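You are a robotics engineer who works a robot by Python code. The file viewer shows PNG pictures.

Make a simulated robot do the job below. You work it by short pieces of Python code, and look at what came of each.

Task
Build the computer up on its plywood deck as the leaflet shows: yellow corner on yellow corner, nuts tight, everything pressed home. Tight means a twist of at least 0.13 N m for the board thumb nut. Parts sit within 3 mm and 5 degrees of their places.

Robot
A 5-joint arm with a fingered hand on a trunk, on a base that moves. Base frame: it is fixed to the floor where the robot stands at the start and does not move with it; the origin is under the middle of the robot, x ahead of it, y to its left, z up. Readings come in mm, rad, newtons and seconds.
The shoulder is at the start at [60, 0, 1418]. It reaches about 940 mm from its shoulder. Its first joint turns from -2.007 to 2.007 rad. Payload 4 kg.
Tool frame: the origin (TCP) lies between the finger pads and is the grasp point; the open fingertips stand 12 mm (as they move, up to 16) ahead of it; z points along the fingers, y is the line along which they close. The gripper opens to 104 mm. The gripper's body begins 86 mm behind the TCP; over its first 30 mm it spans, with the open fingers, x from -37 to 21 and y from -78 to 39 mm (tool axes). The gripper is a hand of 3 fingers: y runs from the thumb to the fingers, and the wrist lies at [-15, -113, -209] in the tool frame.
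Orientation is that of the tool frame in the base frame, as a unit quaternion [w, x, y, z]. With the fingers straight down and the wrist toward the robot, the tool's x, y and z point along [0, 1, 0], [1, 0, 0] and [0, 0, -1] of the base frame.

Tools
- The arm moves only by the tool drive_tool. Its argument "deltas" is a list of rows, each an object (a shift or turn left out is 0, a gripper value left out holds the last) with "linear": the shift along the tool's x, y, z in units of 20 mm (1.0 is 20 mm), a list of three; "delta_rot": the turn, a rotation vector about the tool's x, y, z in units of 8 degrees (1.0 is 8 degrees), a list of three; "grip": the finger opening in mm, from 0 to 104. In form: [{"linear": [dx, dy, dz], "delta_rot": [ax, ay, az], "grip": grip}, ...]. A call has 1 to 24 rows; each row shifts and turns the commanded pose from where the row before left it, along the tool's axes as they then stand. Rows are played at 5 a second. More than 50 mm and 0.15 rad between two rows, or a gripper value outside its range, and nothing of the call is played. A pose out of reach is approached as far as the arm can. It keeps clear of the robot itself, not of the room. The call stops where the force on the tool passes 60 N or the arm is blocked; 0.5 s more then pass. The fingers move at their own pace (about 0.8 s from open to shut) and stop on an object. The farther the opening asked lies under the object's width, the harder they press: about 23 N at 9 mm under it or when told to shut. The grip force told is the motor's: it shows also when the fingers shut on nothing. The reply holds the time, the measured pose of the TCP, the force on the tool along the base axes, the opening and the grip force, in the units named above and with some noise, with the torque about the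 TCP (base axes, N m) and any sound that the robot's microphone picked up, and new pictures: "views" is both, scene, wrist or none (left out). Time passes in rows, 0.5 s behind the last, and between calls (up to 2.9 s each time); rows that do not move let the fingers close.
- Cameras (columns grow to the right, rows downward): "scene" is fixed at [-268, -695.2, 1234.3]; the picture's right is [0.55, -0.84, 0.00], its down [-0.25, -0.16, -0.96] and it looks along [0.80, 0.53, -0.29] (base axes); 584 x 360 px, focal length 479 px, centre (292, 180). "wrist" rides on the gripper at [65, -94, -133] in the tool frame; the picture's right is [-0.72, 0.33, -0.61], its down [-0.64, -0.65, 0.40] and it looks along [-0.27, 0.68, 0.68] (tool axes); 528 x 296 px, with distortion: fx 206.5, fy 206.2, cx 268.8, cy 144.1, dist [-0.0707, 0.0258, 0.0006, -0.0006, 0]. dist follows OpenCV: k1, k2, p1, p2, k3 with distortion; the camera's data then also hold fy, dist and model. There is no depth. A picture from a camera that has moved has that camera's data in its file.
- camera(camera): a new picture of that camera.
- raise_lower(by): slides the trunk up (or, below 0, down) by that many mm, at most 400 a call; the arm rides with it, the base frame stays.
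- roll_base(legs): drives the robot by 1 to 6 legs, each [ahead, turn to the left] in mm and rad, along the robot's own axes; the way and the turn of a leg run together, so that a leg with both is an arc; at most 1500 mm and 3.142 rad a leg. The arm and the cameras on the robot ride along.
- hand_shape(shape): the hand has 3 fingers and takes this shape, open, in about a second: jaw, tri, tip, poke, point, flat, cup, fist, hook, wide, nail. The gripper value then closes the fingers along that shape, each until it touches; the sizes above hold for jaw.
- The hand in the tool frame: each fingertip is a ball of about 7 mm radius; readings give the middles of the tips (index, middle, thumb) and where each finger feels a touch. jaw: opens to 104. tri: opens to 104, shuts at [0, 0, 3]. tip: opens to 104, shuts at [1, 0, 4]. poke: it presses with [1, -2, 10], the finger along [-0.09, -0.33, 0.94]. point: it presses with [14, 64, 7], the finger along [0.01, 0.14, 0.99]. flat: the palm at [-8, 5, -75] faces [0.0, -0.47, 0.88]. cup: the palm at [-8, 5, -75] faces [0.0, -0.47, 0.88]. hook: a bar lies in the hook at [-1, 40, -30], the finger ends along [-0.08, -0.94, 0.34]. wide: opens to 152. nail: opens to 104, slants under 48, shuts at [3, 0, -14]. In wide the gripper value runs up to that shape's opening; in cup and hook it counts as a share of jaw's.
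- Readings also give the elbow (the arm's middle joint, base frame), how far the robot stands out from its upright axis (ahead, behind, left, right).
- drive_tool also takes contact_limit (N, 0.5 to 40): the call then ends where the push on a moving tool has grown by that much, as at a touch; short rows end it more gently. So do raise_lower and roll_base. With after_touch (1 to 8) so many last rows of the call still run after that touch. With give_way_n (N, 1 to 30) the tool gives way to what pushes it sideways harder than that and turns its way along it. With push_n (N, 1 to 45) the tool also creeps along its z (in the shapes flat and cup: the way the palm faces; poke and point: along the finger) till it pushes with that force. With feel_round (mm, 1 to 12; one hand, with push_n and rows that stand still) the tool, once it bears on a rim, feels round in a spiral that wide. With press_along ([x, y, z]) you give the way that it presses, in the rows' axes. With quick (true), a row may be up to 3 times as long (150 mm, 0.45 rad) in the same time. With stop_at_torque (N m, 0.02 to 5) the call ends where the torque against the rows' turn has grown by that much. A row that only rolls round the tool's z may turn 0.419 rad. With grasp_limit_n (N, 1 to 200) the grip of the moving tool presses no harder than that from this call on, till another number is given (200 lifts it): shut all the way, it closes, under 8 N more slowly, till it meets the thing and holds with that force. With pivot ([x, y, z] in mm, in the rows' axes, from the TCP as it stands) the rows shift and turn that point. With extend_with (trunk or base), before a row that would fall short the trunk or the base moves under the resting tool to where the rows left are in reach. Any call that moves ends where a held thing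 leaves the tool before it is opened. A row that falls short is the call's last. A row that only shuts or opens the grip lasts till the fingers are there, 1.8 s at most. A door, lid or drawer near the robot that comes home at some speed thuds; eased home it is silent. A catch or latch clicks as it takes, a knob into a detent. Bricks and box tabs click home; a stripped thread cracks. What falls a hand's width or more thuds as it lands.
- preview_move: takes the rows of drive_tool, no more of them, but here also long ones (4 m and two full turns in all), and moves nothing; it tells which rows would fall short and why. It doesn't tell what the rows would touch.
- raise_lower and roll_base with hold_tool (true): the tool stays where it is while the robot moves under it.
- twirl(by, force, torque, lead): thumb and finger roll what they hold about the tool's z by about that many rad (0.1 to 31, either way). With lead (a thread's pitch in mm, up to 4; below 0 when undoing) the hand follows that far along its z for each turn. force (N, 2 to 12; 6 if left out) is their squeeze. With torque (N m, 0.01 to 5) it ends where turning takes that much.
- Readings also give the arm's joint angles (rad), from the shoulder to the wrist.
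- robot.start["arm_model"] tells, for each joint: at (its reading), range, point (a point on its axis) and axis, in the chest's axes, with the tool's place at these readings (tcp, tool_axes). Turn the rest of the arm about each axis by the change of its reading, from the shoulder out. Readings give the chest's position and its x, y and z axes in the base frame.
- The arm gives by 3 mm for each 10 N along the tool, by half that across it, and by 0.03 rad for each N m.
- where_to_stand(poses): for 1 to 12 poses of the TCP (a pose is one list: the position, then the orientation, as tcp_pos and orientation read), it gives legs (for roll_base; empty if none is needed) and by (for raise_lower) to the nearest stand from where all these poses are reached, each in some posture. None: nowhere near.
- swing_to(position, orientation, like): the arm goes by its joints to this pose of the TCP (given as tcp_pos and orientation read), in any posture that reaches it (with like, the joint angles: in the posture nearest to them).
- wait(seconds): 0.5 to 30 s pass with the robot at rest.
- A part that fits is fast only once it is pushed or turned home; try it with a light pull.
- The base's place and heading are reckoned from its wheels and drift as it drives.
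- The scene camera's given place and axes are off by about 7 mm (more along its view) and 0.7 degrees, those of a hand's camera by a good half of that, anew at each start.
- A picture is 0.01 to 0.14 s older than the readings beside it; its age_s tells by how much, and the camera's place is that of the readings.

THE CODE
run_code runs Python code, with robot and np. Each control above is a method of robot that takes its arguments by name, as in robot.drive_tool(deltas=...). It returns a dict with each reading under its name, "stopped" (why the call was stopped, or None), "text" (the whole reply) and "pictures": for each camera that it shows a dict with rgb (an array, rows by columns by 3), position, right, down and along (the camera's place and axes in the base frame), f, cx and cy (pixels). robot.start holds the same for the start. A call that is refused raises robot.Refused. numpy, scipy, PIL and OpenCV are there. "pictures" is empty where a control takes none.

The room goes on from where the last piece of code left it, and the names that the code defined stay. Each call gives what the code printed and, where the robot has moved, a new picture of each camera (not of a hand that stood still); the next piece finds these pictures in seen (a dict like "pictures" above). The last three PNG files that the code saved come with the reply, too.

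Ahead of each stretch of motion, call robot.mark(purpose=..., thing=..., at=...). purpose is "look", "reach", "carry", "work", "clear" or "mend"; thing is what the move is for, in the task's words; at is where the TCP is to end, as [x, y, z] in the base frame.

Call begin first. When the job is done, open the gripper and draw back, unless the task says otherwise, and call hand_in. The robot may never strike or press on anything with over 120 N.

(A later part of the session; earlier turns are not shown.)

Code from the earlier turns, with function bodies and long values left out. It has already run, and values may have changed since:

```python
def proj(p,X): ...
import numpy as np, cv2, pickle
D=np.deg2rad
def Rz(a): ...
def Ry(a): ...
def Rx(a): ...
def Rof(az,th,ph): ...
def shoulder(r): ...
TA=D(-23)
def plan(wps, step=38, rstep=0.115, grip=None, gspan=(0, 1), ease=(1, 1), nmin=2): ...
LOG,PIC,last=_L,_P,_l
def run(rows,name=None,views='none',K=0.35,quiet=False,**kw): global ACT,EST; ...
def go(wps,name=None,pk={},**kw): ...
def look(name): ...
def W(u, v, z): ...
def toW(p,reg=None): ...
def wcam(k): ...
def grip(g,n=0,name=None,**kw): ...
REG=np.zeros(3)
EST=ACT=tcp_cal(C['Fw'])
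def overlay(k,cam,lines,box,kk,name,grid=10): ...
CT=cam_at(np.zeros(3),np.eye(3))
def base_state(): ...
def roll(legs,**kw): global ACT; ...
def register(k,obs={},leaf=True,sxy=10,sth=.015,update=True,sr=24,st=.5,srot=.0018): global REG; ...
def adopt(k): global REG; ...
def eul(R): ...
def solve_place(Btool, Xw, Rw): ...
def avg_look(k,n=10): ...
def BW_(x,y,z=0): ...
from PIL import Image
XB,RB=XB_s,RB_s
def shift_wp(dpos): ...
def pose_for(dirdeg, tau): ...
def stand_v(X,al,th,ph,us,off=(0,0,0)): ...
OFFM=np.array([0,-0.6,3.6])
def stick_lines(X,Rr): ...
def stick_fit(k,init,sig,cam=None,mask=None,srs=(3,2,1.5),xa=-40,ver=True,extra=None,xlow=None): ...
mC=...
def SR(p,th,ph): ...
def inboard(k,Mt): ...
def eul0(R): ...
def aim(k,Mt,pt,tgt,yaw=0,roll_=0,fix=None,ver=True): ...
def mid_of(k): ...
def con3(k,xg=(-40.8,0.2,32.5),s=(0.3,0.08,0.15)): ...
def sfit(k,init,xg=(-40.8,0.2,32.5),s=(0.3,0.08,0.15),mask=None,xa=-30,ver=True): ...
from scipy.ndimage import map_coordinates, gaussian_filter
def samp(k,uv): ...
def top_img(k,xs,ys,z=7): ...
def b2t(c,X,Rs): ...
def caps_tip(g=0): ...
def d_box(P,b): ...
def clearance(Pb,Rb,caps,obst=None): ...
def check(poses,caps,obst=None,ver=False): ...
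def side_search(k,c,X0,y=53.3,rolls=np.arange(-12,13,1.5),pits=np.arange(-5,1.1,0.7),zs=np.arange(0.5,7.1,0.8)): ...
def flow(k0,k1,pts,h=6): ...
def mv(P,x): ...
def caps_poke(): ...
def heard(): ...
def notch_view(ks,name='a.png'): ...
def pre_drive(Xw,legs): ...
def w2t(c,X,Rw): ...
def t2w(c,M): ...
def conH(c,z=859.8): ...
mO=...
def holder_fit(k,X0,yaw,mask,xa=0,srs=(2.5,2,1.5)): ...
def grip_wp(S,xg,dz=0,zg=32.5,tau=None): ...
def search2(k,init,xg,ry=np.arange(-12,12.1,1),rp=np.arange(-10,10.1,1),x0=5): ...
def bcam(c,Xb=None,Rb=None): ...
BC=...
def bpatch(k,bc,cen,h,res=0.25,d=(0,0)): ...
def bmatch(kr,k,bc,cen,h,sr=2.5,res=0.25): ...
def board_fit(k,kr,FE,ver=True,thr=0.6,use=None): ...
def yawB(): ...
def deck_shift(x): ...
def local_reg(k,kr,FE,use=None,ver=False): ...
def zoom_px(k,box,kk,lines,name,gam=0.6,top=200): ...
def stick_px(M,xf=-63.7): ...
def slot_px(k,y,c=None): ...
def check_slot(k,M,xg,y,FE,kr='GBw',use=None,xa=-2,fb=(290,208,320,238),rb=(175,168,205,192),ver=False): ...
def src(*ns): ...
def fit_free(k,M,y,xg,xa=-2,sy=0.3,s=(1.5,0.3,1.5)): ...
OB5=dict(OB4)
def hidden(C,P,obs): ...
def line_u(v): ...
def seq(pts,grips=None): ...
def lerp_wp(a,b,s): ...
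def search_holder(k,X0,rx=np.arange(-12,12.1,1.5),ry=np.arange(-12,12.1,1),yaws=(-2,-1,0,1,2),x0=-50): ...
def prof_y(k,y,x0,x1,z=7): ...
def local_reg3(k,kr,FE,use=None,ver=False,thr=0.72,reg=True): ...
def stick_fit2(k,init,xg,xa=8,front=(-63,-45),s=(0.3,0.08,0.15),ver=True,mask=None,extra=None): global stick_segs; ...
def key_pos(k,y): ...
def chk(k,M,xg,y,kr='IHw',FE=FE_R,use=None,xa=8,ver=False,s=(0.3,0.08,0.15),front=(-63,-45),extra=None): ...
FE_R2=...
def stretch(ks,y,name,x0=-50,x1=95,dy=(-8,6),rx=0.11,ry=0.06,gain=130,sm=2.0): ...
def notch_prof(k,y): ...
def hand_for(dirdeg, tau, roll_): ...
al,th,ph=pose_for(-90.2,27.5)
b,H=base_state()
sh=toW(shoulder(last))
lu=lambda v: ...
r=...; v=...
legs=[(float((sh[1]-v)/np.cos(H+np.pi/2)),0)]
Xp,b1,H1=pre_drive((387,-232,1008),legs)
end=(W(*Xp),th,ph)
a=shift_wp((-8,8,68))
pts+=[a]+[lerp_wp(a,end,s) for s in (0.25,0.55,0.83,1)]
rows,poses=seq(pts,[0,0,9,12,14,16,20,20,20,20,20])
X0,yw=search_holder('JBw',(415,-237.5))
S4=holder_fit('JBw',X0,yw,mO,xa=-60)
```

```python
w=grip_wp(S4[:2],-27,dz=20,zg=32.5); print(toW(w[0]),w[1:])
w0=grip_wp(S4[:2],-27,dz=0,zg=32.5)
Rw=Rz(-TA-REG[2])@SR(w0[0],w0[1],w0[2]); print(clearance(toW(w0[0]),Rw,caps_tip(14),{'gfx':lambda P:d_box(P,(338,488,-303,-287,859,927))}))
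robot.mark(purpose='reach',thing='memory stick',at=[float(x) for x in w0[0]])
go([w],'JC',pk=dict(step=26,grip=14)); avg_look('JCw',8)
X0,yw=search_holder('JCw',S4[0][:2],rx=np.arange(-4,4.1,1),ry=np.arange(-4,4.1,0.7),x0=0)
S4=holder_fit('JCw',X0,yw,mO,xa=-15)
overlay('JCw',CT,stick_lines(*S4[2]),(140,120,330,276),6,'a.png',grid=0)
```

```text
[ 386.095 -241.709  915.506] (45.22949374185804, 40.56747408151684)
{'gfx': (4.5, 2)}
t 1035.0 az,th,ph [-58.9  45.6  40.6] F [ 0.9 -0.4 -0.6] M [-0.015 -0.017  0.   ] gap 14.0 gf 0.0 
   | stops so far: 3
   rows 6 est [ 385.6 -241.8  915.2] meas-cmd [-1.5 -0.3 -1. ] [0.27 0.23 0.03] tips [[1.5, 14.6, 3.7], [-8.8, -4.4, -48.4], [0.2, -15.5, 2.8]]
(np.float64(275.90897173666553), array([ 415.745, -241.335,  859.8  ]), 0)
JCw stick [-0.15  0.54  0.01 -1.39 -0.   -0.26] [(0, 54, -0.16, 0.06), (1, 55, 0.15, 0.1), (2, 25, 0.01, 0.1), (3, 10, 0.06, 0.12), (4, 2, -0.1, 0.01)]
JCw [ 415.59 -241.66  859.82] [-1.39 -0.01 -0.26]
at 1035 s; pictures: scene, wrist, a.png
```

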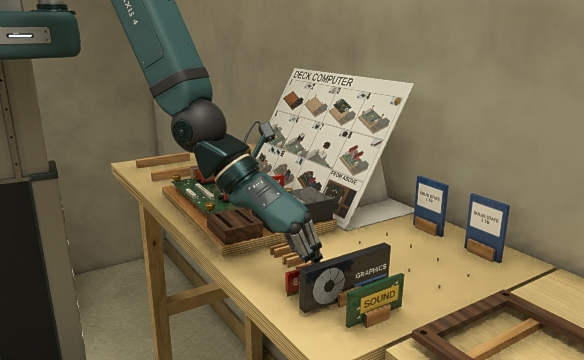

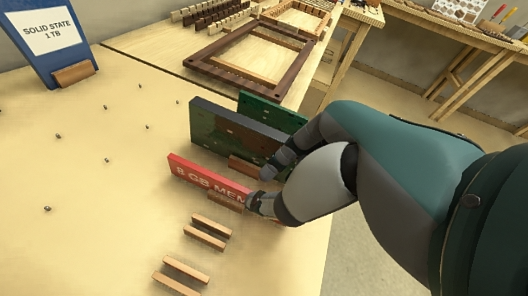

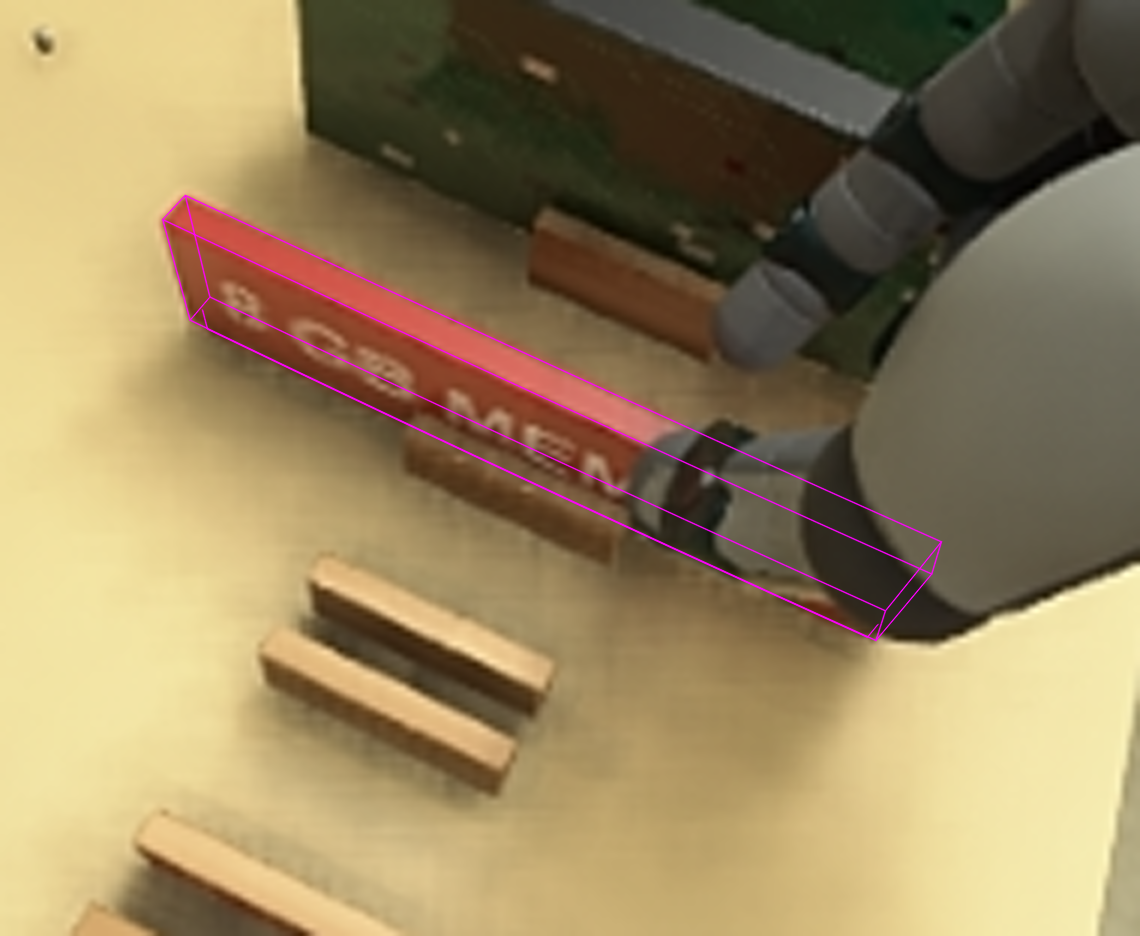

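```python
w=grip_wp(S4[:2],-27.5,dz=0,zg=32.0); print(toW(w[0]),w[1:])
go([w],None,pk=dict(step=8))
grip(0,3,'JD',grasp_limit_n=8); avg_look('JDw',8)
c=wcam('JDw'); M4=w2t(c,S4[0],S4[1])
M4=stick_fit('JDw',M4,(5,5,5,5,5,5),mask=mC,xa=-15,xlow=(23,64),extra=conH(c))
xg4=M4[1].T@(mid_of('JDw')-M4[0]); print(xg4,t2w(c,M4)[0],eul0(t2w(c,M4)[1]))
overlay('JDw',CT,stick_lines(*M4),(140,115,330,271),6,'a.png',grid=0)
for pit in (-7,-5.5,-4):
  for yw in (0,3):
    sp=solve_place((M4[0],M4[1]@Rz(D(yw))@Ry(D(1.5))),BW_(22,-53.15,13),RB@Ry(D(pit))); print(pit,yw,toW(sp[0]).round(1),np.round(sp[1:],1))
```

```text
[ 386.428 -241.346  895.005] (45.105077305781926, 40.85664991280057)
t 1036.2 az,th,ph [-58.8  45.2  40.9] F [ 0.7 -0.4 -0.8] M [-0.008  0.018  0.   ] gap 14.0 gf 0.1 
   | stops so far: 3
   rows 4 est [ 386.1 -241.1  894.7] meas-cmd [-0.9  0.7 -0.8] [-0.08  0.08 -0.01] tips [[1.5, 14.6, 3.7], [-8.8, -4.4, -48.4], [0.2, -15.5, 2.8]]
t 1037.8 az,th,ph [-58.8  45.2  40.9] F [ 0.  -0.1 -0.9] M [-0.001 -0.022 -0.04 ] gap 2.9 gf 7.6 
   | mean force: [0.06, -0.06, 0.09]
   | touch: [[1.7, 4.2, 3.9], -, [1.6, -3.6, 2.9]]
   | stops so far: 3
   rows 4 est [ 385.8 -240.9  894.5] meas-cmd [-0.8  0.5 -0.6] [-0.06  0.07 -0.02] tips [[1.5, 8.0, 3.6], [-9.4, -3.7, -53.5], [1.1, -9.2, 2.7]]
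JDw stick [-0.55 -0.56  0.02  1.07 -0.01  0.63] [(0, 58, -0.2, 0.06), (1, 59, 0.16, 0.1), (2, 26, 0.04, 0.06), (3, 11, 0.05, 0.11), (4, 2, -0.06, 0.01)]
[-26.615   1.107  32.477] [ 415.044 -241.46   859.844] [-0.325 -0.01   0.367]
-7 0 [432.7  93.3 937.6] [  40.6   50.6  -55.3  184.7 -293.1]
-7 3 [432.8  94.8 937.6] [  40.9   51.   -58.   206.1 -347.9]
-5.5 0 [433.5  93.3 938.4] [  41.5   49.   -56.3  193.5 -314.2]
-5.5 3 [433.6  94.8 938.5] [  41.8   49.3  -59.1  215.  -372.8]
-4 0 [434.3  93.2 939.3] [  42.4   47.4  -57.4  202.7 -337.3]
-4 3 [434.4  94.8 939.3] [  42.6   47.6  -60.2  224.3 -400.3]
at 1038 s; pictures: scene, wrist, a.png
```

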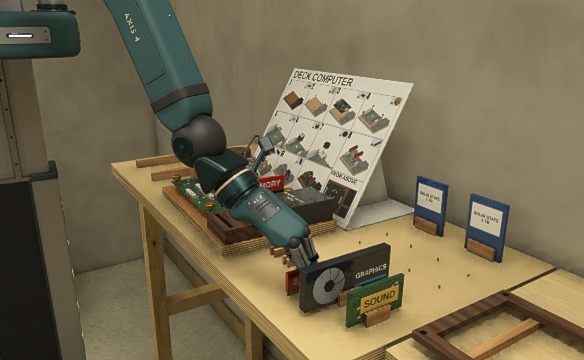

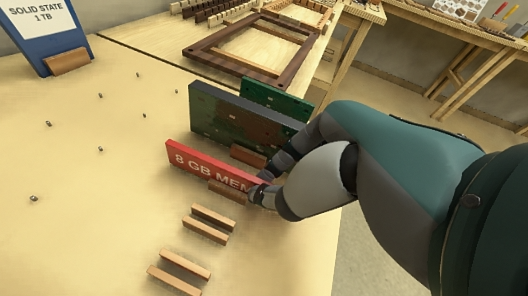

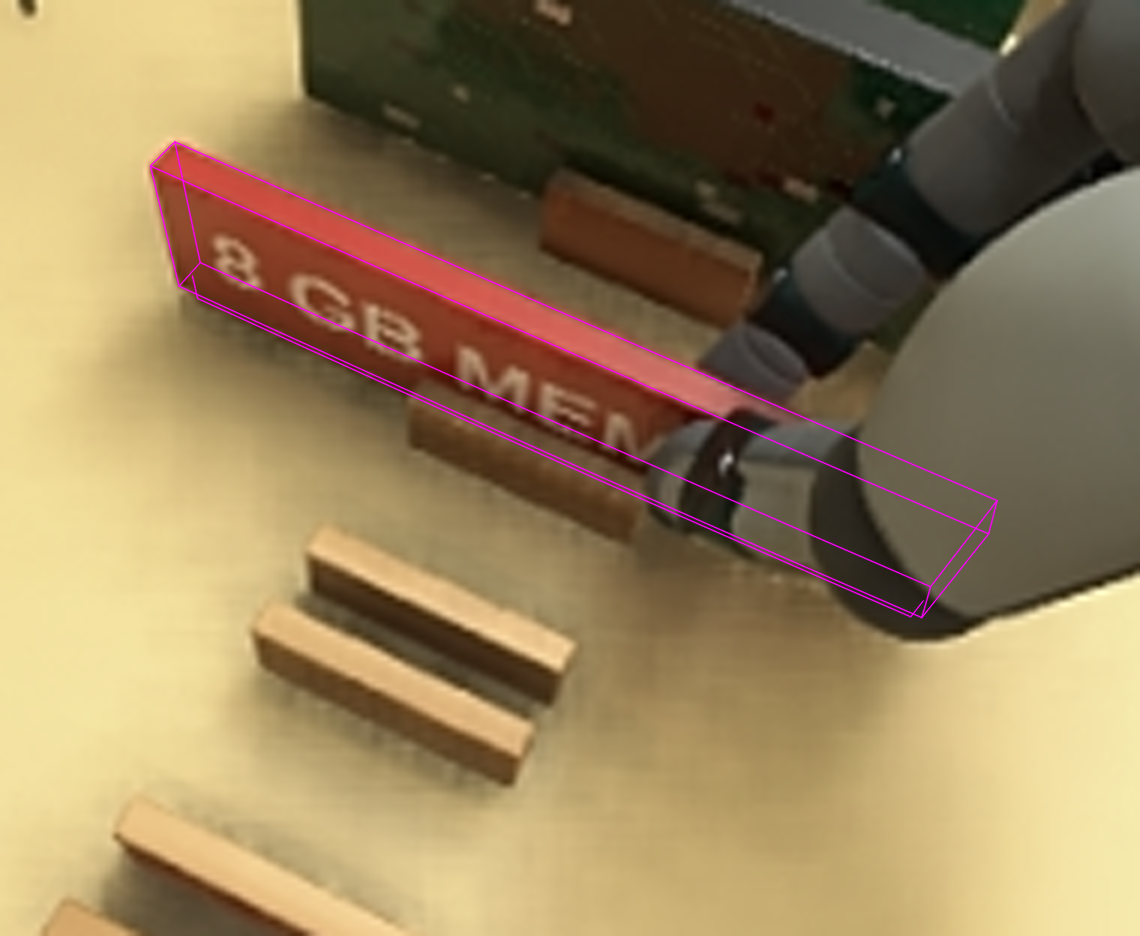

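```python
legs=[(-340,0)]
Xp,b1,H1=pre_drive((433,74,992),legs); print(Xp,b1,H1)
end=(W(*Xp),41.6,49.2)
robot.mark(purpose='carry',thing='memory stick',at=[float(x) for x in W(433,94,930)])
pts=[shift_wp((0,0,z)) for z in (3,8,15,26,42,58)]
pts+=[lerp_wp(pts[-1],end,s) for s in (0.3,0.62,0.88,1)]
rows,poses=seq(pts); print([np.round(np.linalg.norm(r_['linear'])*20,1) for r_ in rows])
print(min(clearance(toW(p_),Rz(-TA-REG[2])@R_,caps_tip(4),{'gfx':lambda P:d_box(P,(338,488,-303,-287,859,927))})['gfx'][0] for p_,R_ in poses))
run(rows,'JE'); avg_look('JEw',8)
xg4=np.array([-26.6,0.2,32.5])
M4=sfit('JEw',search2('JEw',M4,xg4,x0=-10),xg=xg4,xa=-14,s=(0.3,0.5,0.15))
overlay('JEw',CT,stick_lines(*M4),(140,115,330,271),6,'a.png',grid=0)
S=np.mean([robot.camera(camera='scene')['pictures']['scene']['rgb'].astype(float) for i in range(10)],0)
Image.fromarray(S.astype(np.uint8)).crop((280,160,420,250)).resize((1260,810),Image.LANCZOS).save('b.png')
for pit in (-8,-6.5,-5):
    sp=solve_place(M4,BW_(22,-53.15,13),RB@Ry(D(pit))); print(pit,toW(sp[0]).round(1),np.round(sp[1:],1))
```

```text
[ 407.392 -265.034  992.   ] [ 33.638 722.543] -94.31955715665217
[np.float64(3.0), np.float64(5.0), np.float64(7.0), np.float64(11.0), np.float64(16.0), np.float64(16.0), np.float64(15.3), np.float64(16.3), np.float64(13.3), np.float64(6.1)]
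8.7
t 1040.3 az,th,ph [-58.4  41.6  49.2] F [-0.9 -0.2 -0.6] M [-0.023  0.055  0.   ] gap 1.6 gf 8.1 
   | touch: [[1.5, 3.1, 4.1], -, [0.5, -2.9, 3.1]]
   | stops so far: 3
   rows 10 est [ 407.9 -265.2  992. ] meas-cmd [ 1.4 -0.5  0.1] [-0.11 -0.02  0.07] tips [[0.4, 7.8, 3.9], [-8.5, -3.6, -58.9], [0.0, -8.6, 3.0]]
search [174.5   4.    1. ]
JEw stick [ 0.03 -0.83 -0.22  2.54  1.08 -0.04] [(0, 57, -0.17, 0.11), (1, 59, 0.12, 0.1), (2, 52, 0.07, 0.15), (3, 12, -0.07, 0.14), (4, 2, 0.12, 0.02)]
   mid [-26.62   0.99  32.42] obj [  12.21 -410.48   64.69] [ 2.27 -4.92  1.81] front [ -53.51 -412.46   58.99] rear [  77.94 -408.51   70.39]
-8 [433.6  93.6 938.6] [  38.1   51.   -59.3  215.5 -375.5]
-6.5 [434.4  93.6 939.5] [  38.9   49.4  -60.3  223.8 -399.9]
-5 [435.2  93.5 940.3] [  39.7   47.7  -61.3  232.3 -426.8]
at 1040 s; pictures: scene, wrist, a.png, b.png
```

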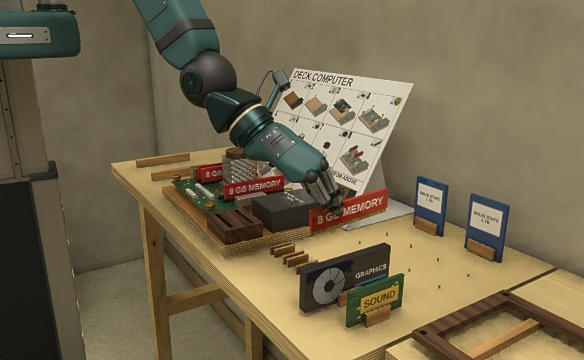

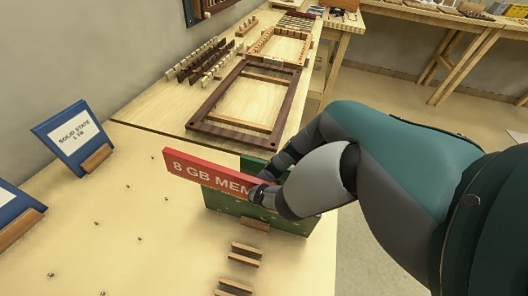

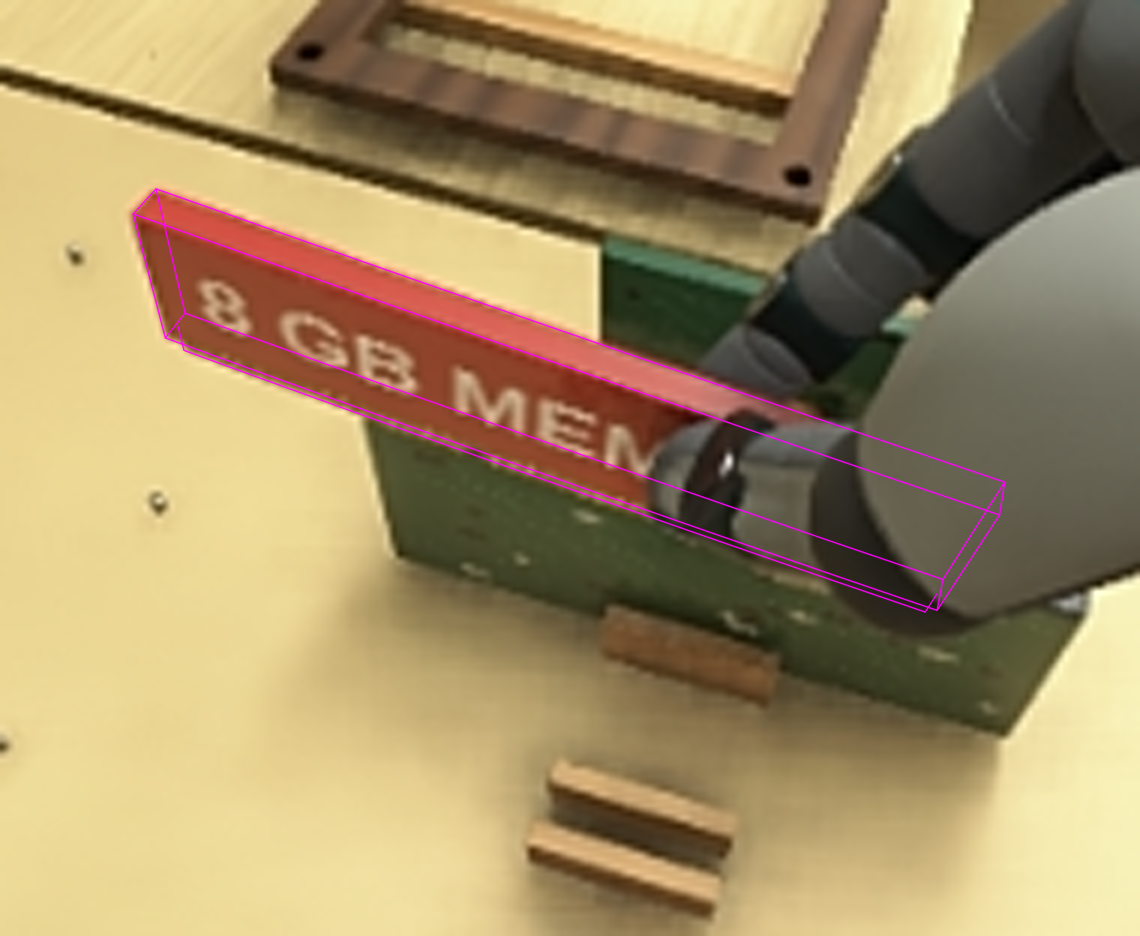

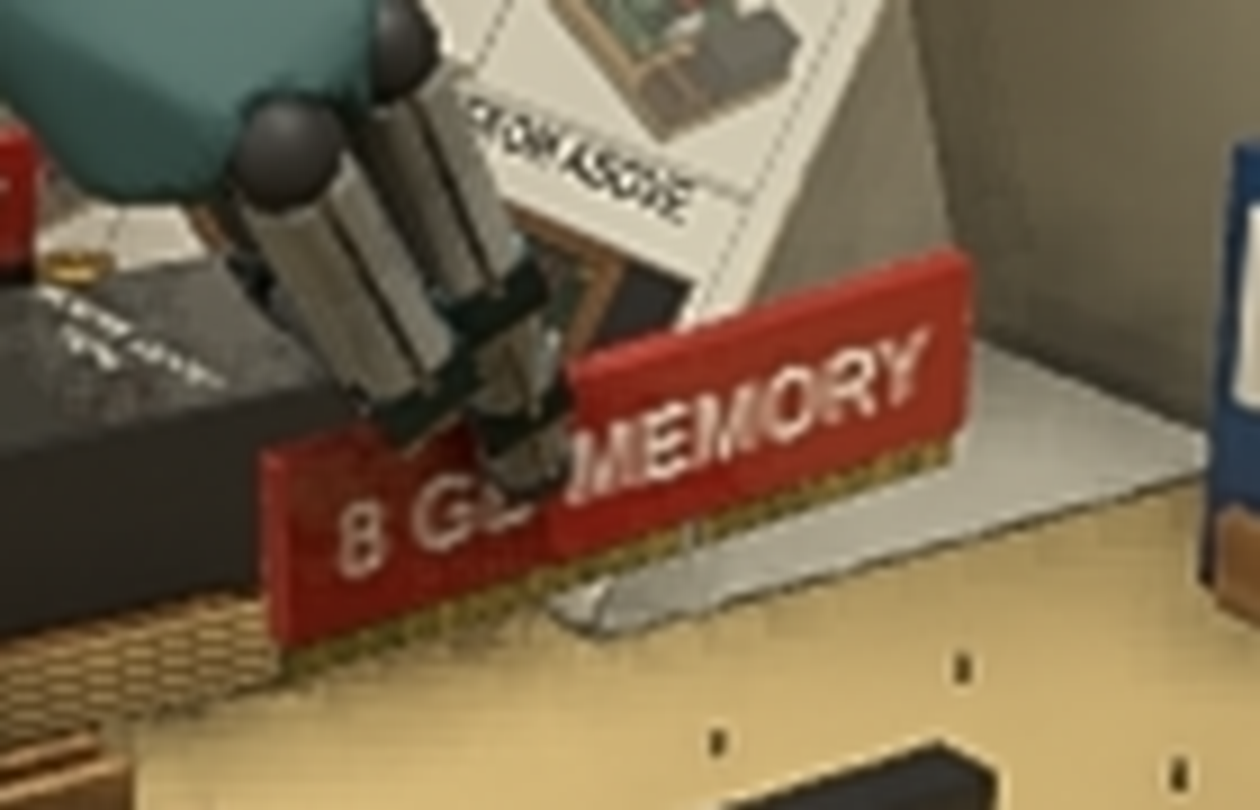

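```python
roll([(-362,0)]); look('JF'); avg_look('JFw',10)
register('JFw',update=False)
M4=sfit('JFw',search2('JFw',M4,xg4,x0=-10,ry=np.arange(-6,6.1,0.75),rp=np.arange(-6,6.1,0.75)),xg=(-26.6,0.9,32.5),xa=-14,s=(0.3,0.4,0.15))
Image.fromarray(PIC['JFw']['rgb']).resize((1320,740),Image.LANCZOS).save('a.png')
xs=np.arange(110,-110,-0.2); ys=np.arange(-110,30,0.2)
I=np.clip(255*(np.clip(top_img('JFw',xs,ys,0),0,255)/140)**0.7,0,255).astype(np.uint8).copy()
for x in range(-100,101,20):
    for y in range(-100,21,20):
        cv2.drawMarker(I,(int((110-x)/0.2),int((y+110)/0.2)),(255,0,255),cv2.MARKER_CROSS,5,1)
    cv2.putText(I,str(x),(int((110-x)/0.2)-10,690),0,0.4,(255,255,0))
Image.fromarray(I).save('b.png')
```

```text
t 1042.7 az,th,ph [-58.3  41.7  49.2] F [-0.4 -0.7 -1. ] M [-0.008  0.018 -0.02 ] gap 1.0 gf 7.9 
   | touch: [[0.8, 2.6, 3.7], -, [1.8, -4.4, 3.1]]
   | stops so far: 3
   base [ 37.8 746.4] H -94.21 shoulder [  33.2  686.6 1357.7] tcp [438.6  98.6 991.6] [660.0, 286.0, 461.0, 326.0]
reg JFw leaf 47 drift [ 0.2 -0.8] 0.21 extra [-0.03  0.27  0.28] [ 0.6 -1.1  1. ] rms 0.09 []
   tcp [436.   98.  991.6] shoulder [  33.2  686.6 1357.7] H -94.21
search [162.6  -1.5   0.8]
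JFw stick [-0.19 -0.77  0.16 -1.31 -0.39  1.12] [(0, 57, -0.2, 0.08), (1, 58, 0.19, 0.09), (2, 30, 0.05, 0.19), (3, 9, -0.02, 0.16), (4, 2, 0.08, 0.12)]
   mid [-26.39   1.26  32.45] obj [ 22.07 -47.01  63.58] [ 0.92 -4.46  1.29] front [-43.71 -48.46  58.43] rear [ 87.85 -45.57  68.72]
at 1043 s; pictures: scene, wrist, a.png, b.png
```

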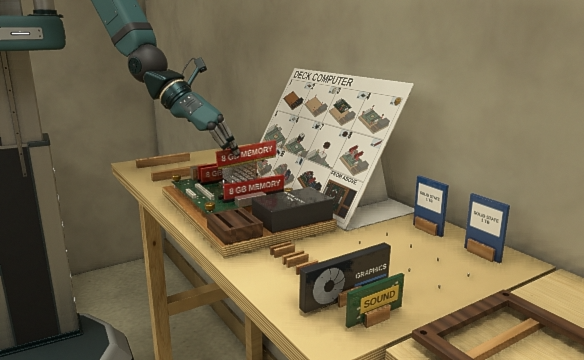

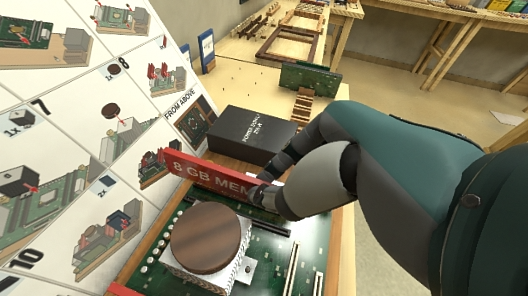

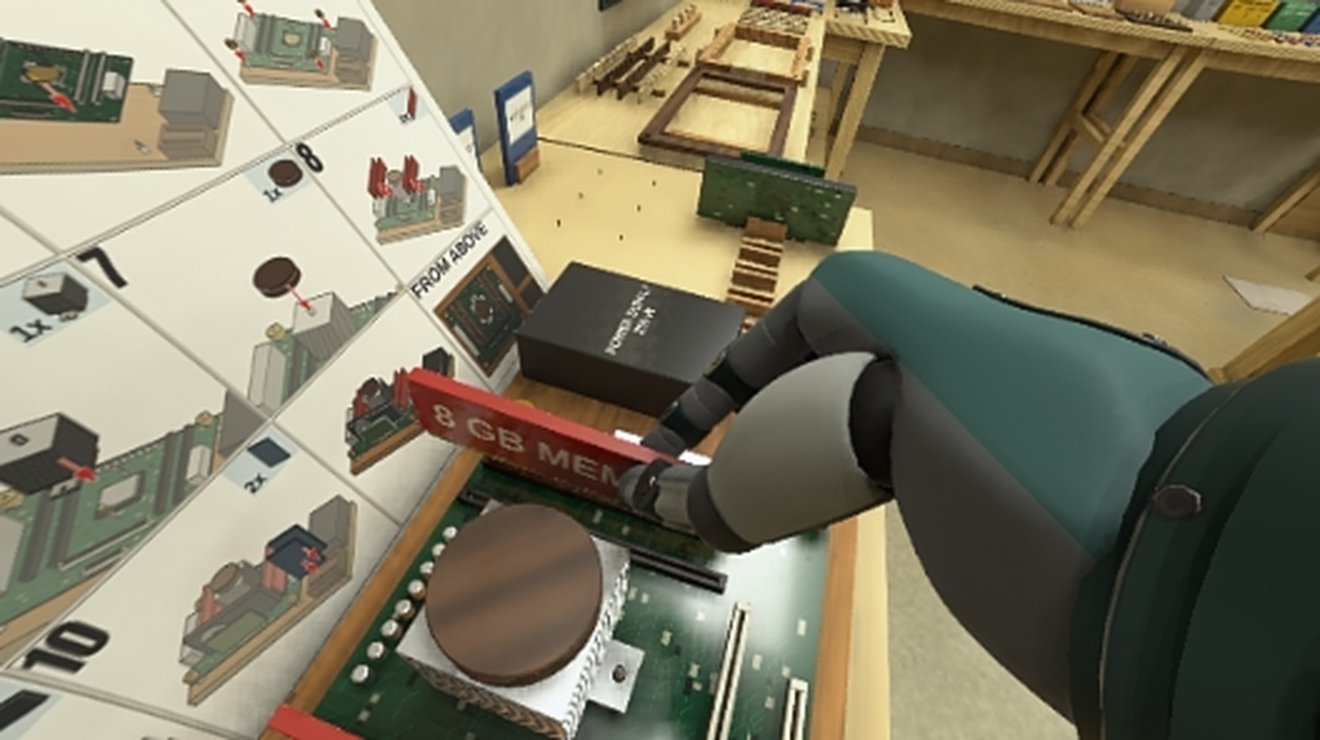

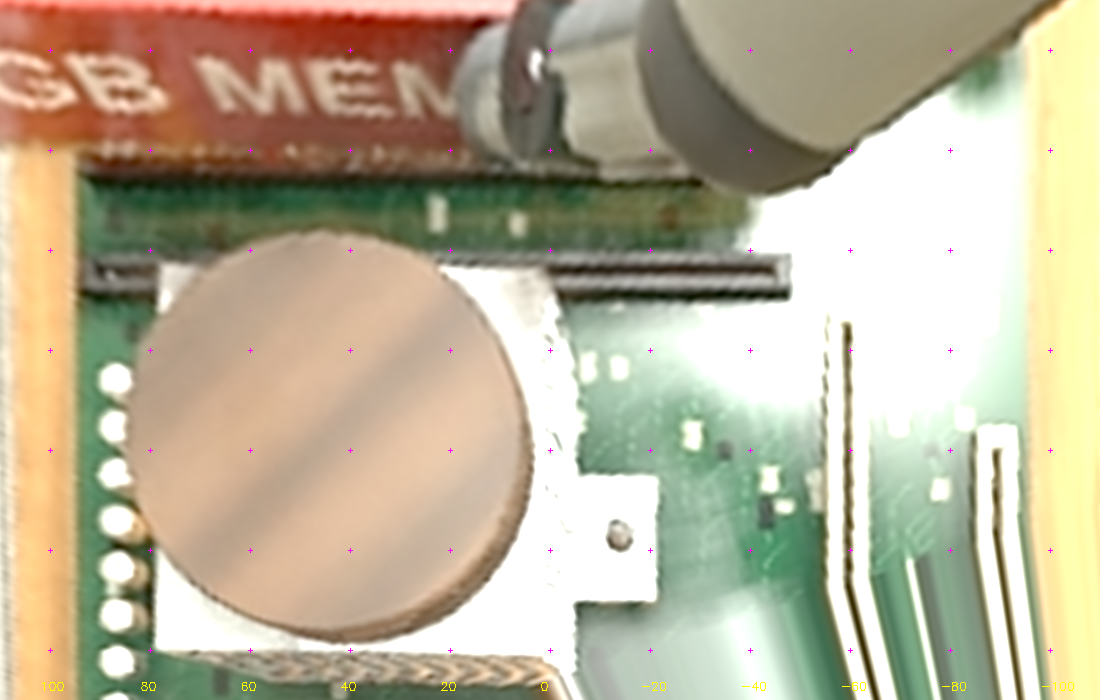

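```python
local_reg3('JFw','IJw',FE_R2,ver=True); adopt('JFw'); ACT=EST; BC['JFw']=bcam(wcam('JFw'))
xg4=np.array([-26.5,0.9,32.3])
M4=sfit('JFw',M4,xg=xg4,xa=-14,s=(0.3,0.4,0.15))
w=aim('JFw',M4,(-66,0,0),(-42.8,-52.9,12.0),yaw=0.6,roll_=1.0)
w1=aim('JFw',M4,(-66,0,0),(-43,-53.5,36),yaw=0.6,roll_=1.0)
rows,poses=plan([w1,w],step=11); check(poses,caps_tip(4),OB5)
```

```text
cam shift [ 0.29 -0.18 -0.12 -0.73] {'end53x': -0.03, 'end53y': 0.1, 'f53x': 0.01, 'f53y': 0.08, 'ax': -0.05, 'ay': 0.01, 'bx': 0.04, 'by': -0.06, 'cx': -0.02, 'cy': -0.07, 'dx': 0.08, 'dy': 0.19, 'ex': 0.02, 'ey': -0.15, 'fx': 0.08, 'fy': -0.02, 'm2x': -0.01, 'm2y': -0.08, 'gx': -0.02, 'gy': 0.06, 'hx': -0.12, 'hy': -0.01}
  cam shift [ 0.   -0.02 -0.   -0.04] {'end53x': -0.02, 'end53y': 0.1, 'f53x': 0.04, 'f53y': 0.07, 'ax': -0.05, 'ay': -0.0, 'bx': 0.05, 'by': -0.07, 'cx': -0.01, 'cy': -0.08, 'dx': 0.1, 'dy': 0.18, 'ex': 0.02, 'ey': -0.18, 'fx': 0.06, 'fy': -0.02, 'm2x': -0.02, 'm2y': -0.07, 'gx': -0.05, 'gy': 0.07, 'hx': -0.11, 'hy': 0.01}
tcp [435.6  98.2 991.9] dz 0.3
JFw stick [-0.11  0.12  0.19 -0.04  0.02 -0.  ] [(0, 57, -0.2, 0.08), (1, 58, 0.19, 0.09), (2, 30, 0.05, 0.19), (3, 9, -0.02, 0.15), (4, 2, 0.07, 0.12)]
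   mid [-26.29   1.14  32.26] obj [ 21.77 -46.68  64.51] [ 0.87 -4.44  1.4 ] front [-44.01 -48.26  59.39] rear [ 87.55 -45.1   69.63]
aim tcp [436.2  93.  944.6] d [  0.6  -5.3 -47. ] th,ph [41.3 50. ] obj [ 22.9 -52.2  17.9] [ 1.03 -5.14  0.64] res 0.0
aim tcp [435.9  92.4 968.6] d [  0.3  -5.8 -23. ] th,ph [41.3 50. ] obj [ 22.7 -52.8  41.9] [ 1.03 -5.09  0.64] res 0.0
clearance {'sink': (1.5, 6, 5), 'fan': (14.5, 6, 3), 'port': (115.5, 7, 5), 'leaf': (148.8, 5, 5), 'stick1': (72.3, 7, 5), 'stick2': (93.0, 7, 5), 'pwr': (39.1, 0, 5), 'psu': (66.9, 3, 5), 'stick3': (7.1, 0, 5)}
at 1043 s; pictures: none, as the robot has not moved
```

```python
w=aim('JFw',M4,(-66,0,0),(-43.3,-52.9,12.0),yaw=0.6,roll_=1.0)
w1=aim('JFw',M4,(-66,0,0),(-44,-54,40),yaw=0.6,roll_=1.0)
rows,poses=plan([w1,w],step=9)
run(rows,'JG',contact_limit=4); avg_look('JGw',10)
FE_R3=FE_R2+[('n1',(-44,-13,0),(5,7),'xy'),('n2',(-78,-13,0),(4,6),'xy'),('n3',(-35,-20,0),(3.5,3.5),'xy'),('snd',(-86,-20,8.7),(6,6),'xy'),('cap',(86,-32,9),(5,7),'xy')]
def chk4(k,M,xg,s=(0.3,0.4,0.15),search=True):
    local_reg3(k,'JFw',FE_R3)
    if search: M=search2(k,M,xg,ry=np.arange(-5,5.1,0.75),rp=np.arange(-5,5.1,0.75),x0=-10)
    M=sfit(k,M,xg=xg,xa=-14,s=s)
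    im=zoom_px(k,(155,135,315,235),8,stick_px(M,-65.6)+slot_px(k,-53.15),None,top=230)
    Image.fromarray(im[:,1280:]).save('a.png')
    return M
M4=chk4('JGw',M4,xg4); stretch(('JFw','JGw'),-53.15,'b.png',sm=0.4,dy=(-14,8),rx=0.11,ry=0.07)
```

```text
aim tcp [435.7  93.  944.6] d [  0.1  -5.2 -47. ] th,ph [41.3 50. ] obj [ 22.4 -52.2  17.9] [ 1.03 -5.1   0.64] res 0.0
aim tcp [435.   91.9 972.5] d [ -0.6  -6.3 -19.1] th,ph [41.4 49.9] obj [ 21.7 -53.3  45.7] [ 1.03 -4.97  0.64] res 0.0
t 1045.2 az,th,ph [-58.7  41.4  49.7] F [-0.2  0.5 -0.4] M [ 0.029  0.034 -0.01 ] gap 1.0 gf 8.3 
   | touch: [[1.5, 3.1, 3.9], -, [0.5, -3.5, 2.6]]
   | stops so far: 3
   rows 7 est [435.5  93.  944.3] meas-cmd [-0.5  0.  -0.9] [-0.09  0.19  0.15] tips [[0.9, 6.6, 4.1], [-8.5, -3.6, -58.9], [0.0, -8.6, 3.0]]
  cam shift [ 0.35 -0.38 -0.23 -0.97] {'ax': 0.05, 'ay': 0.15, 'bx': -0.06, 'by': -0.01, 'cx': 0.02, 'cy': 0.05, 'dx': -0.05, 'dy': 0.06, 'n1x': 0.13, 'n1y': -0.08, 'n2x': 0.04, 'n2y': -0.02, 'sndx': -0.13, 'sndy': -0.18}
search [165.5   0.2  -0.5]
JGw stick [-0.22 -0.38 -0.02 -1.43  0.35  0.04] [(0, 57, -0.2, 0.09), (1, 59, 0.16, 0.08), (2, 4, 0.21, 0.1), (3, 11, -0.03, 0.15), (4, 3, -0.09, 0.08)]
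   mid [-26.27   1.31  32.27] obj [ 22.61 -52.19  17.61] [-0.42 -5.14  1.11] front [-43.11 -53.49  11.7 ] rear [ 88.34 -50.88  23.53]
at 1045 s; pictures: scene, wrist, a.png, b.png
```

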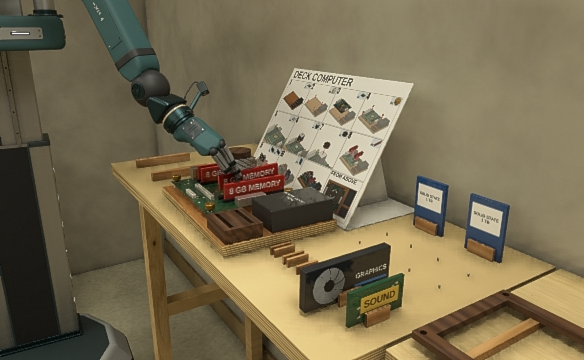

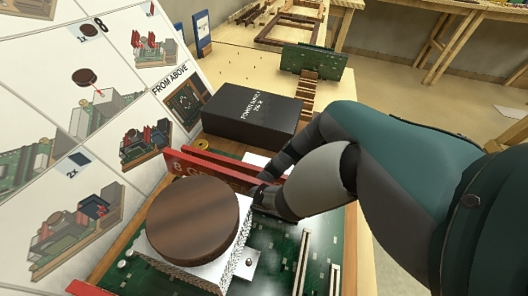

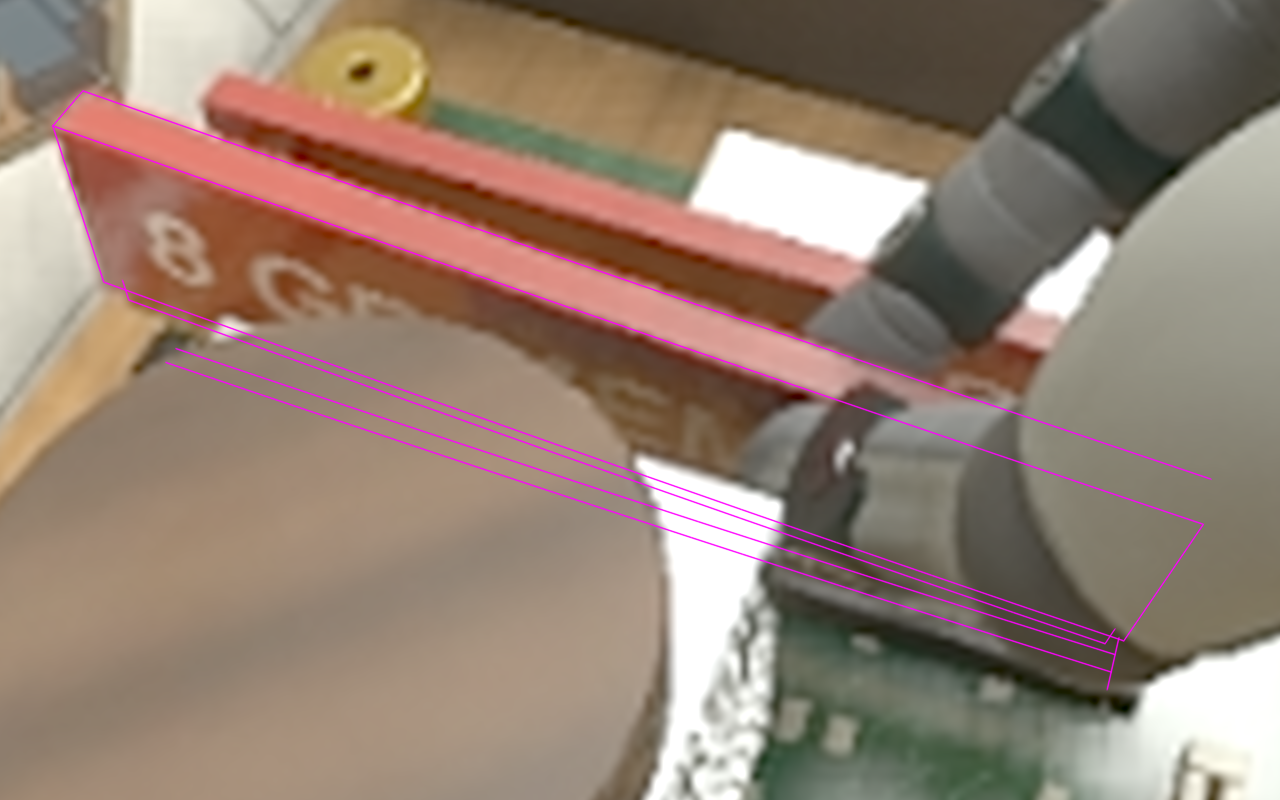

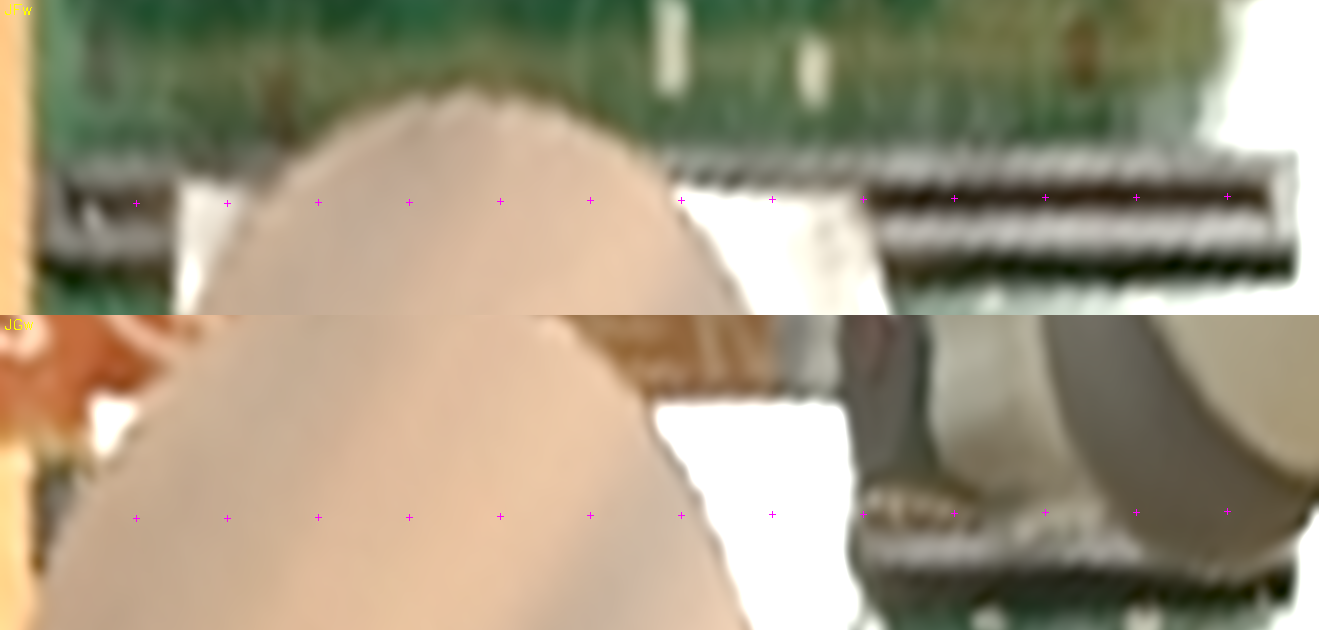

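```python
def face_img(k,M,x0,x1,z0,z1,res=0.2,y=2.79):
    xs=np.arange(x1,x0,-res); zs=np.arange(z1,z0,-res); gx,gz=np.meshgrid(xs,zs)
    P=M[0]+np.stack([gx,0*gx+y,gz],-1)@M[1].T
    return samp(k,proj(CT,P.reshape(-1,3)).reshape(gx.shape+(2,)))
ME=sfit('JEw',M4 if False else search2('JEw',M4,xg4,x0=-10),xg=xg4,xa=-14,s=(0.3,0.4,0.15))
MF=sfit('JFw',search2('JFw',M4,xg4,x0=-10),xg=xg4,xa=-14,s=(0.3,0.4,0.15))
def tmatch(k,M,box,kr='JEw',Mr=None,sr=3.0,res=0.2):
    Mr=ME if Mr is None else Mr; x0,x1,z0,z1=box
    def pre(I): g=np.log(np.clip(I[...,1]+I[...,2],1,600)+10); return (g-gaussian_filter(g,20)).astype(np.float32)
    n=int(sr/res); A=pre(face_img(kr,Mr,x0-sr,x1+sr,z0-sr,z1+sr))[n:-n,n:-n]; B=pre(face_img(k,M,x0-sr,x1+sr,z0-sr,z1+sr))
    r=cv2.matchTemplate(B,A,cv2.TM_CCOEFF_NORMED); j,i=np.unravel_index(r.argmax(),r.shape)
    sp=lambda a,b,c_: 0 if a-2*b+c_>=0 else 0.5*(a-c_)/(a-2*b+c_)
    di=sp(r[j,i-1],r[j,i],r[j,i+1]) if 0<i<r.shape[1]-1 else 0; dj=sp(r[j-1,i],r[j,i],r[j+1,i]) if 0<j<r.shape[0]-1 else 0
    return np.array([-(i+di-n)*res,-(j+dj-n)*res]),float(r.max())
ims=[np.clip(face_img(k,M,-30,70,-3,41,res=0.1)*1.5,0,255).astype(np.uint8) for k,M in (('JEw',ME),('JFw',MF),('JGw',M4))]
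Image.fromarray(np.vstack(ims)).save('a.png')
for k,M in (('JFw',MF),('JGw',M4)):
    print(k,[(tmatch(k,M,b)[0].round(2),round(tmatch(k,M,b)[1],2)) for b in ((48,62,12,31),(33,46,19,31),(-8,6,18,31))])
```

```text
search [177.4   0.    0. ]
JEw stick [ 0.02 -0.03  0.06  2.75 -0.23  0.09] [(0, 57, -0.17, 0.1), (1, 59, 0.12, 0.09), (2, 52, 0.08, 0.16), (3, 12, -0.04, 0.14), (4, 2, 0.13, 0.02)]
   mid [-26.53   0.91  32.25] obj [  12.09 -410.42   64.84] [ 2.24 -4.89  1.82] front [ -53.63 -412.4    59.17] rear [  77.82 -408.43   70.51]
search [160.8  -1.    0. ]
JFw stick [-0.2  -0.09 -0.02  1.42  0.15  0.72] [(0, 57, -0.2, 0.08), (1, 58, 0.19, 0.09), (2, 30, 0.05, 0.19), (3, 9, -0.02, 0.16), (4, 2, 0.07, 0.12)]
   mid [-26.29   1.14  32.26] obj [ 21.77 -46.68  64.51] [ 0.86 -4.45  1.41] front [-44.01 -48.26  59.38] rear [ 87.55 -45.1   69.64]
JFw [(array([ 0.2 , -0.28]), 0.94), (array([ 0.2 , -0.35]), 0.9), (array([ 0.3 , -0.51]), 0.91)]
JGw [(array([ 0.19, -1.02]), 0.81), (array([ 0.37, -0.64]), 0.93), (array([ 0.22, -1.06]), 0.54)]
at 1045 s; pictures: a.png
```

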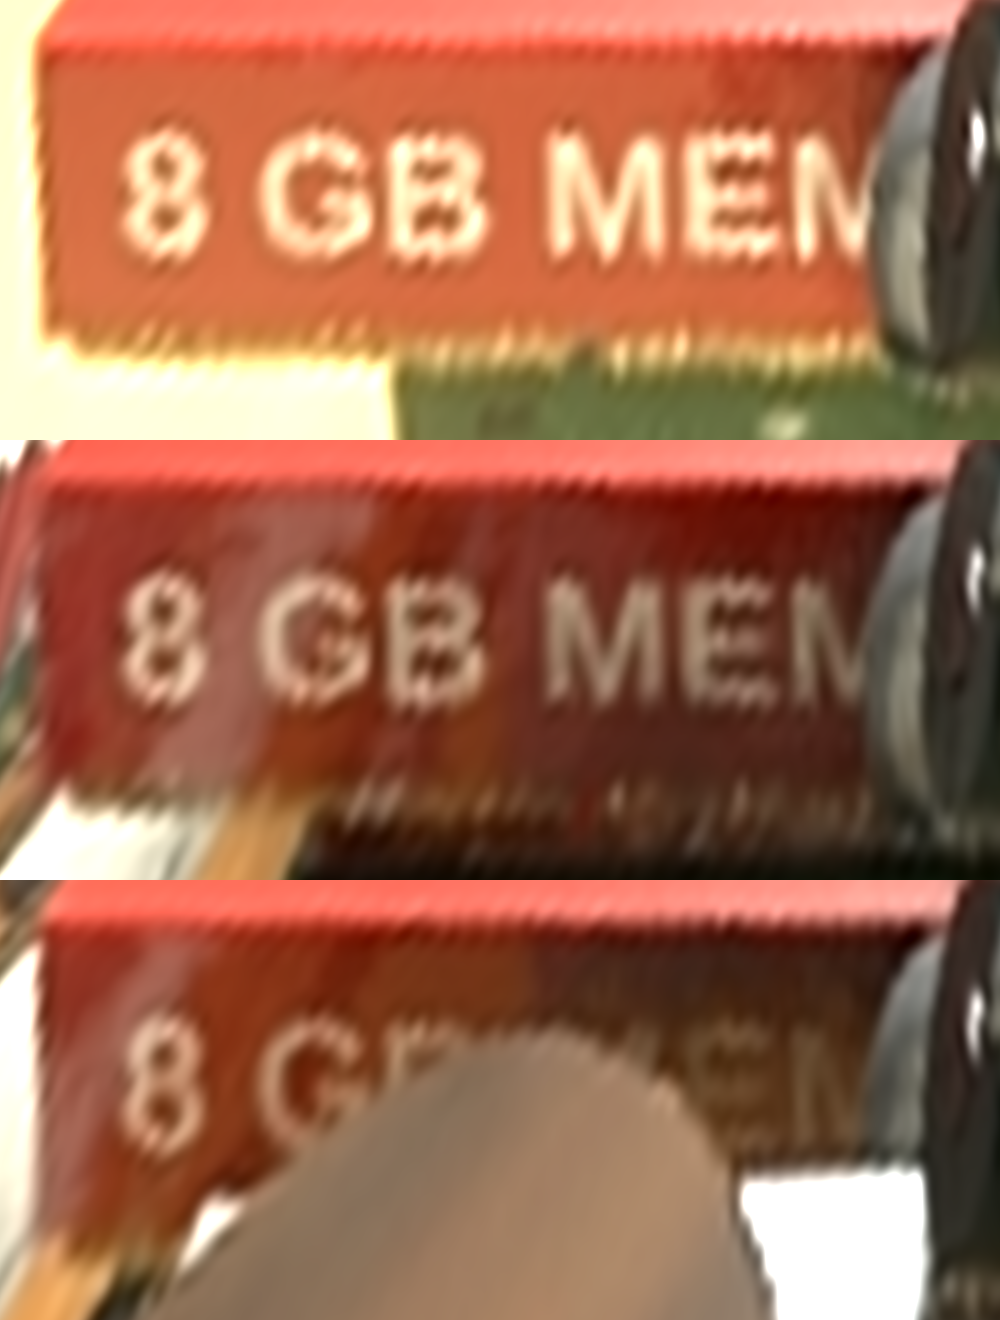

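```python
TB=[(48,62,12,31),(33,46,20,31),(-8,6,20,31)]
def tfit(k,M,xg,s=(0.3,0.4,0.15),boxes=TB,extra=None,ver=True):
    f1=con3(k,xg,s)
    for it in range(2):
        P=[];U=[];w=[]
        for b in boxes:
            d,q=tmatch(k,M,b)
            if q<0.62 or np.abs(d).max()>2.7: continue
            p0=np.array([(b[0]+b[1])/2,2.79,(b[2]+b[3])/2]); P.append(p0); U.append(proj(CT,M[0]+M[1]@(p0+[d[0],0,d[1]]))); w.append(8*q if b[2]<15 else 4*q)
        P=np.array(P);U=np.array(U);w=np.array(w)
        ft=lambda X,R:((proj(CT,X+P@R.T)-U)*w[:,None]).ravel()
        M=stick_fit(k,M,(5,5,5,5,5,5),mask=mC,xa=-14,xlow=(63,64),extra=lambda X,R:list(f1(X,R))+list(np.repeat(ft(X,R)/2,4))+(list(extra(X,R)) if extra else []),srs=(2,1.5),ver=ver and it==1)
    X,R=inboard(k,M)
    if ver: print('   text',len(P),(ft(*M)/np.repeat(w,2)).round(2),'mid',(M[1].T@(mid_of(k)-M[0])).round(2),'obj',X.round(2),eul(R),'front',(X+R@[-66,0,0]).round(2),'rear',(X+R@[66,0,0]).round(2),'notch',(X+R@[12.5,0,0]).round(2))
    return M
tfit('JEw',ME,xg4); tfit('JFw',MF,xg4); M4=tfit('JGw',M4,xg4)
# the same method on the seated stick 3, for its bias
for k,xg in (('IYw',(-3.3,-0.2,31.0)),('IZw',(-3.3,-0.2,31.8)),('IPw',(-3.5,-0.2,33.0))):
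    Mx=sfit(k,b2t(wcam(k),(21.2,-75.5,2 if k!='IPw' else 8.5),Rx(D(2 if k=='IYw' else 0))),xg=xg,xa=8,s=(1,0.3,1),ver=False); print(k,[tmatch(k,Mx,b)[0].round(2) for b in TB[:2]])
```

```text
JEw stick [ 0.  0.  0. -0.  0. -0.] [(0, 58, -0.16, 0.06), (1, 59, 0.09, 0.08), (2, 2, 0.01, 0.02), (3, 12, -0.05, 0.09), (4, 2, 0.04, 0.04)]
   text 3 [ 0.02 -0.1   0.07 -0.08  0.14 -0.22] mid [-26.48   1.15  32.25] obj [  12.14 -411.05   64.9 ] [ 1.31 -5.03  2.06] front [ -53.56 -413.35   59.08] rear [  77.84 -408.75   70.71] notch [  24.58 -410.61   66.  ]
JFw stick [ 0.   -0.   -0.    0.01  0.01 -0.  ] [(0, 57, -0.22, 0.07), (1, 58, 0.18, 0.09), (2, 2, 0.15, 0.0), (3, 9, -0.07, 0.16), (4, 2, 0.03, 0.12)]
   text 3 [ 0.07 -0.13  0.06 -0.18  0.18 -0.18] mid [-26.47   1.08  32.25] obj [ 21.88 -46.61  64.47] [ 0.97 -4.32  1.3 ] front [-43.91 -48.07  59.48] rear [ 87.68 -45.16  69.45] notch [ 34.34 -46.34  65.41]
JGw stick [-0.   -0.    0.    0.02 -0.    0.  ] [(0, 57, -0.23, 0.08), (1, 58, 0.17, 0.09), (3, 12, -0.06, 0.1), (4, 2, 0.04, 0.06)]
   text 2 [ 0.02 -0.31  0.21 -0.1 ] mid [-26.34   1.27  32.25] obj [ 22.54 -51.69  17.48] [ 0.47 -4.87  1.04] front [-43.21 -52.87  11.88] rear [ 88.29 -50.52  23.09] notch [ 34.99 -51.47  18.54]
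IYw [array([ 0.2 , -0.19]), array([ 0.25, -0.08])]
IZw [array([ 0.13, -0.4 ]), array([ 0.24, -0.24])]
IPw [array([-0.1 ,  0.18]), array([0.04, 0.17])]
at 1045 s; pictures: none, as the robot has not moved
```

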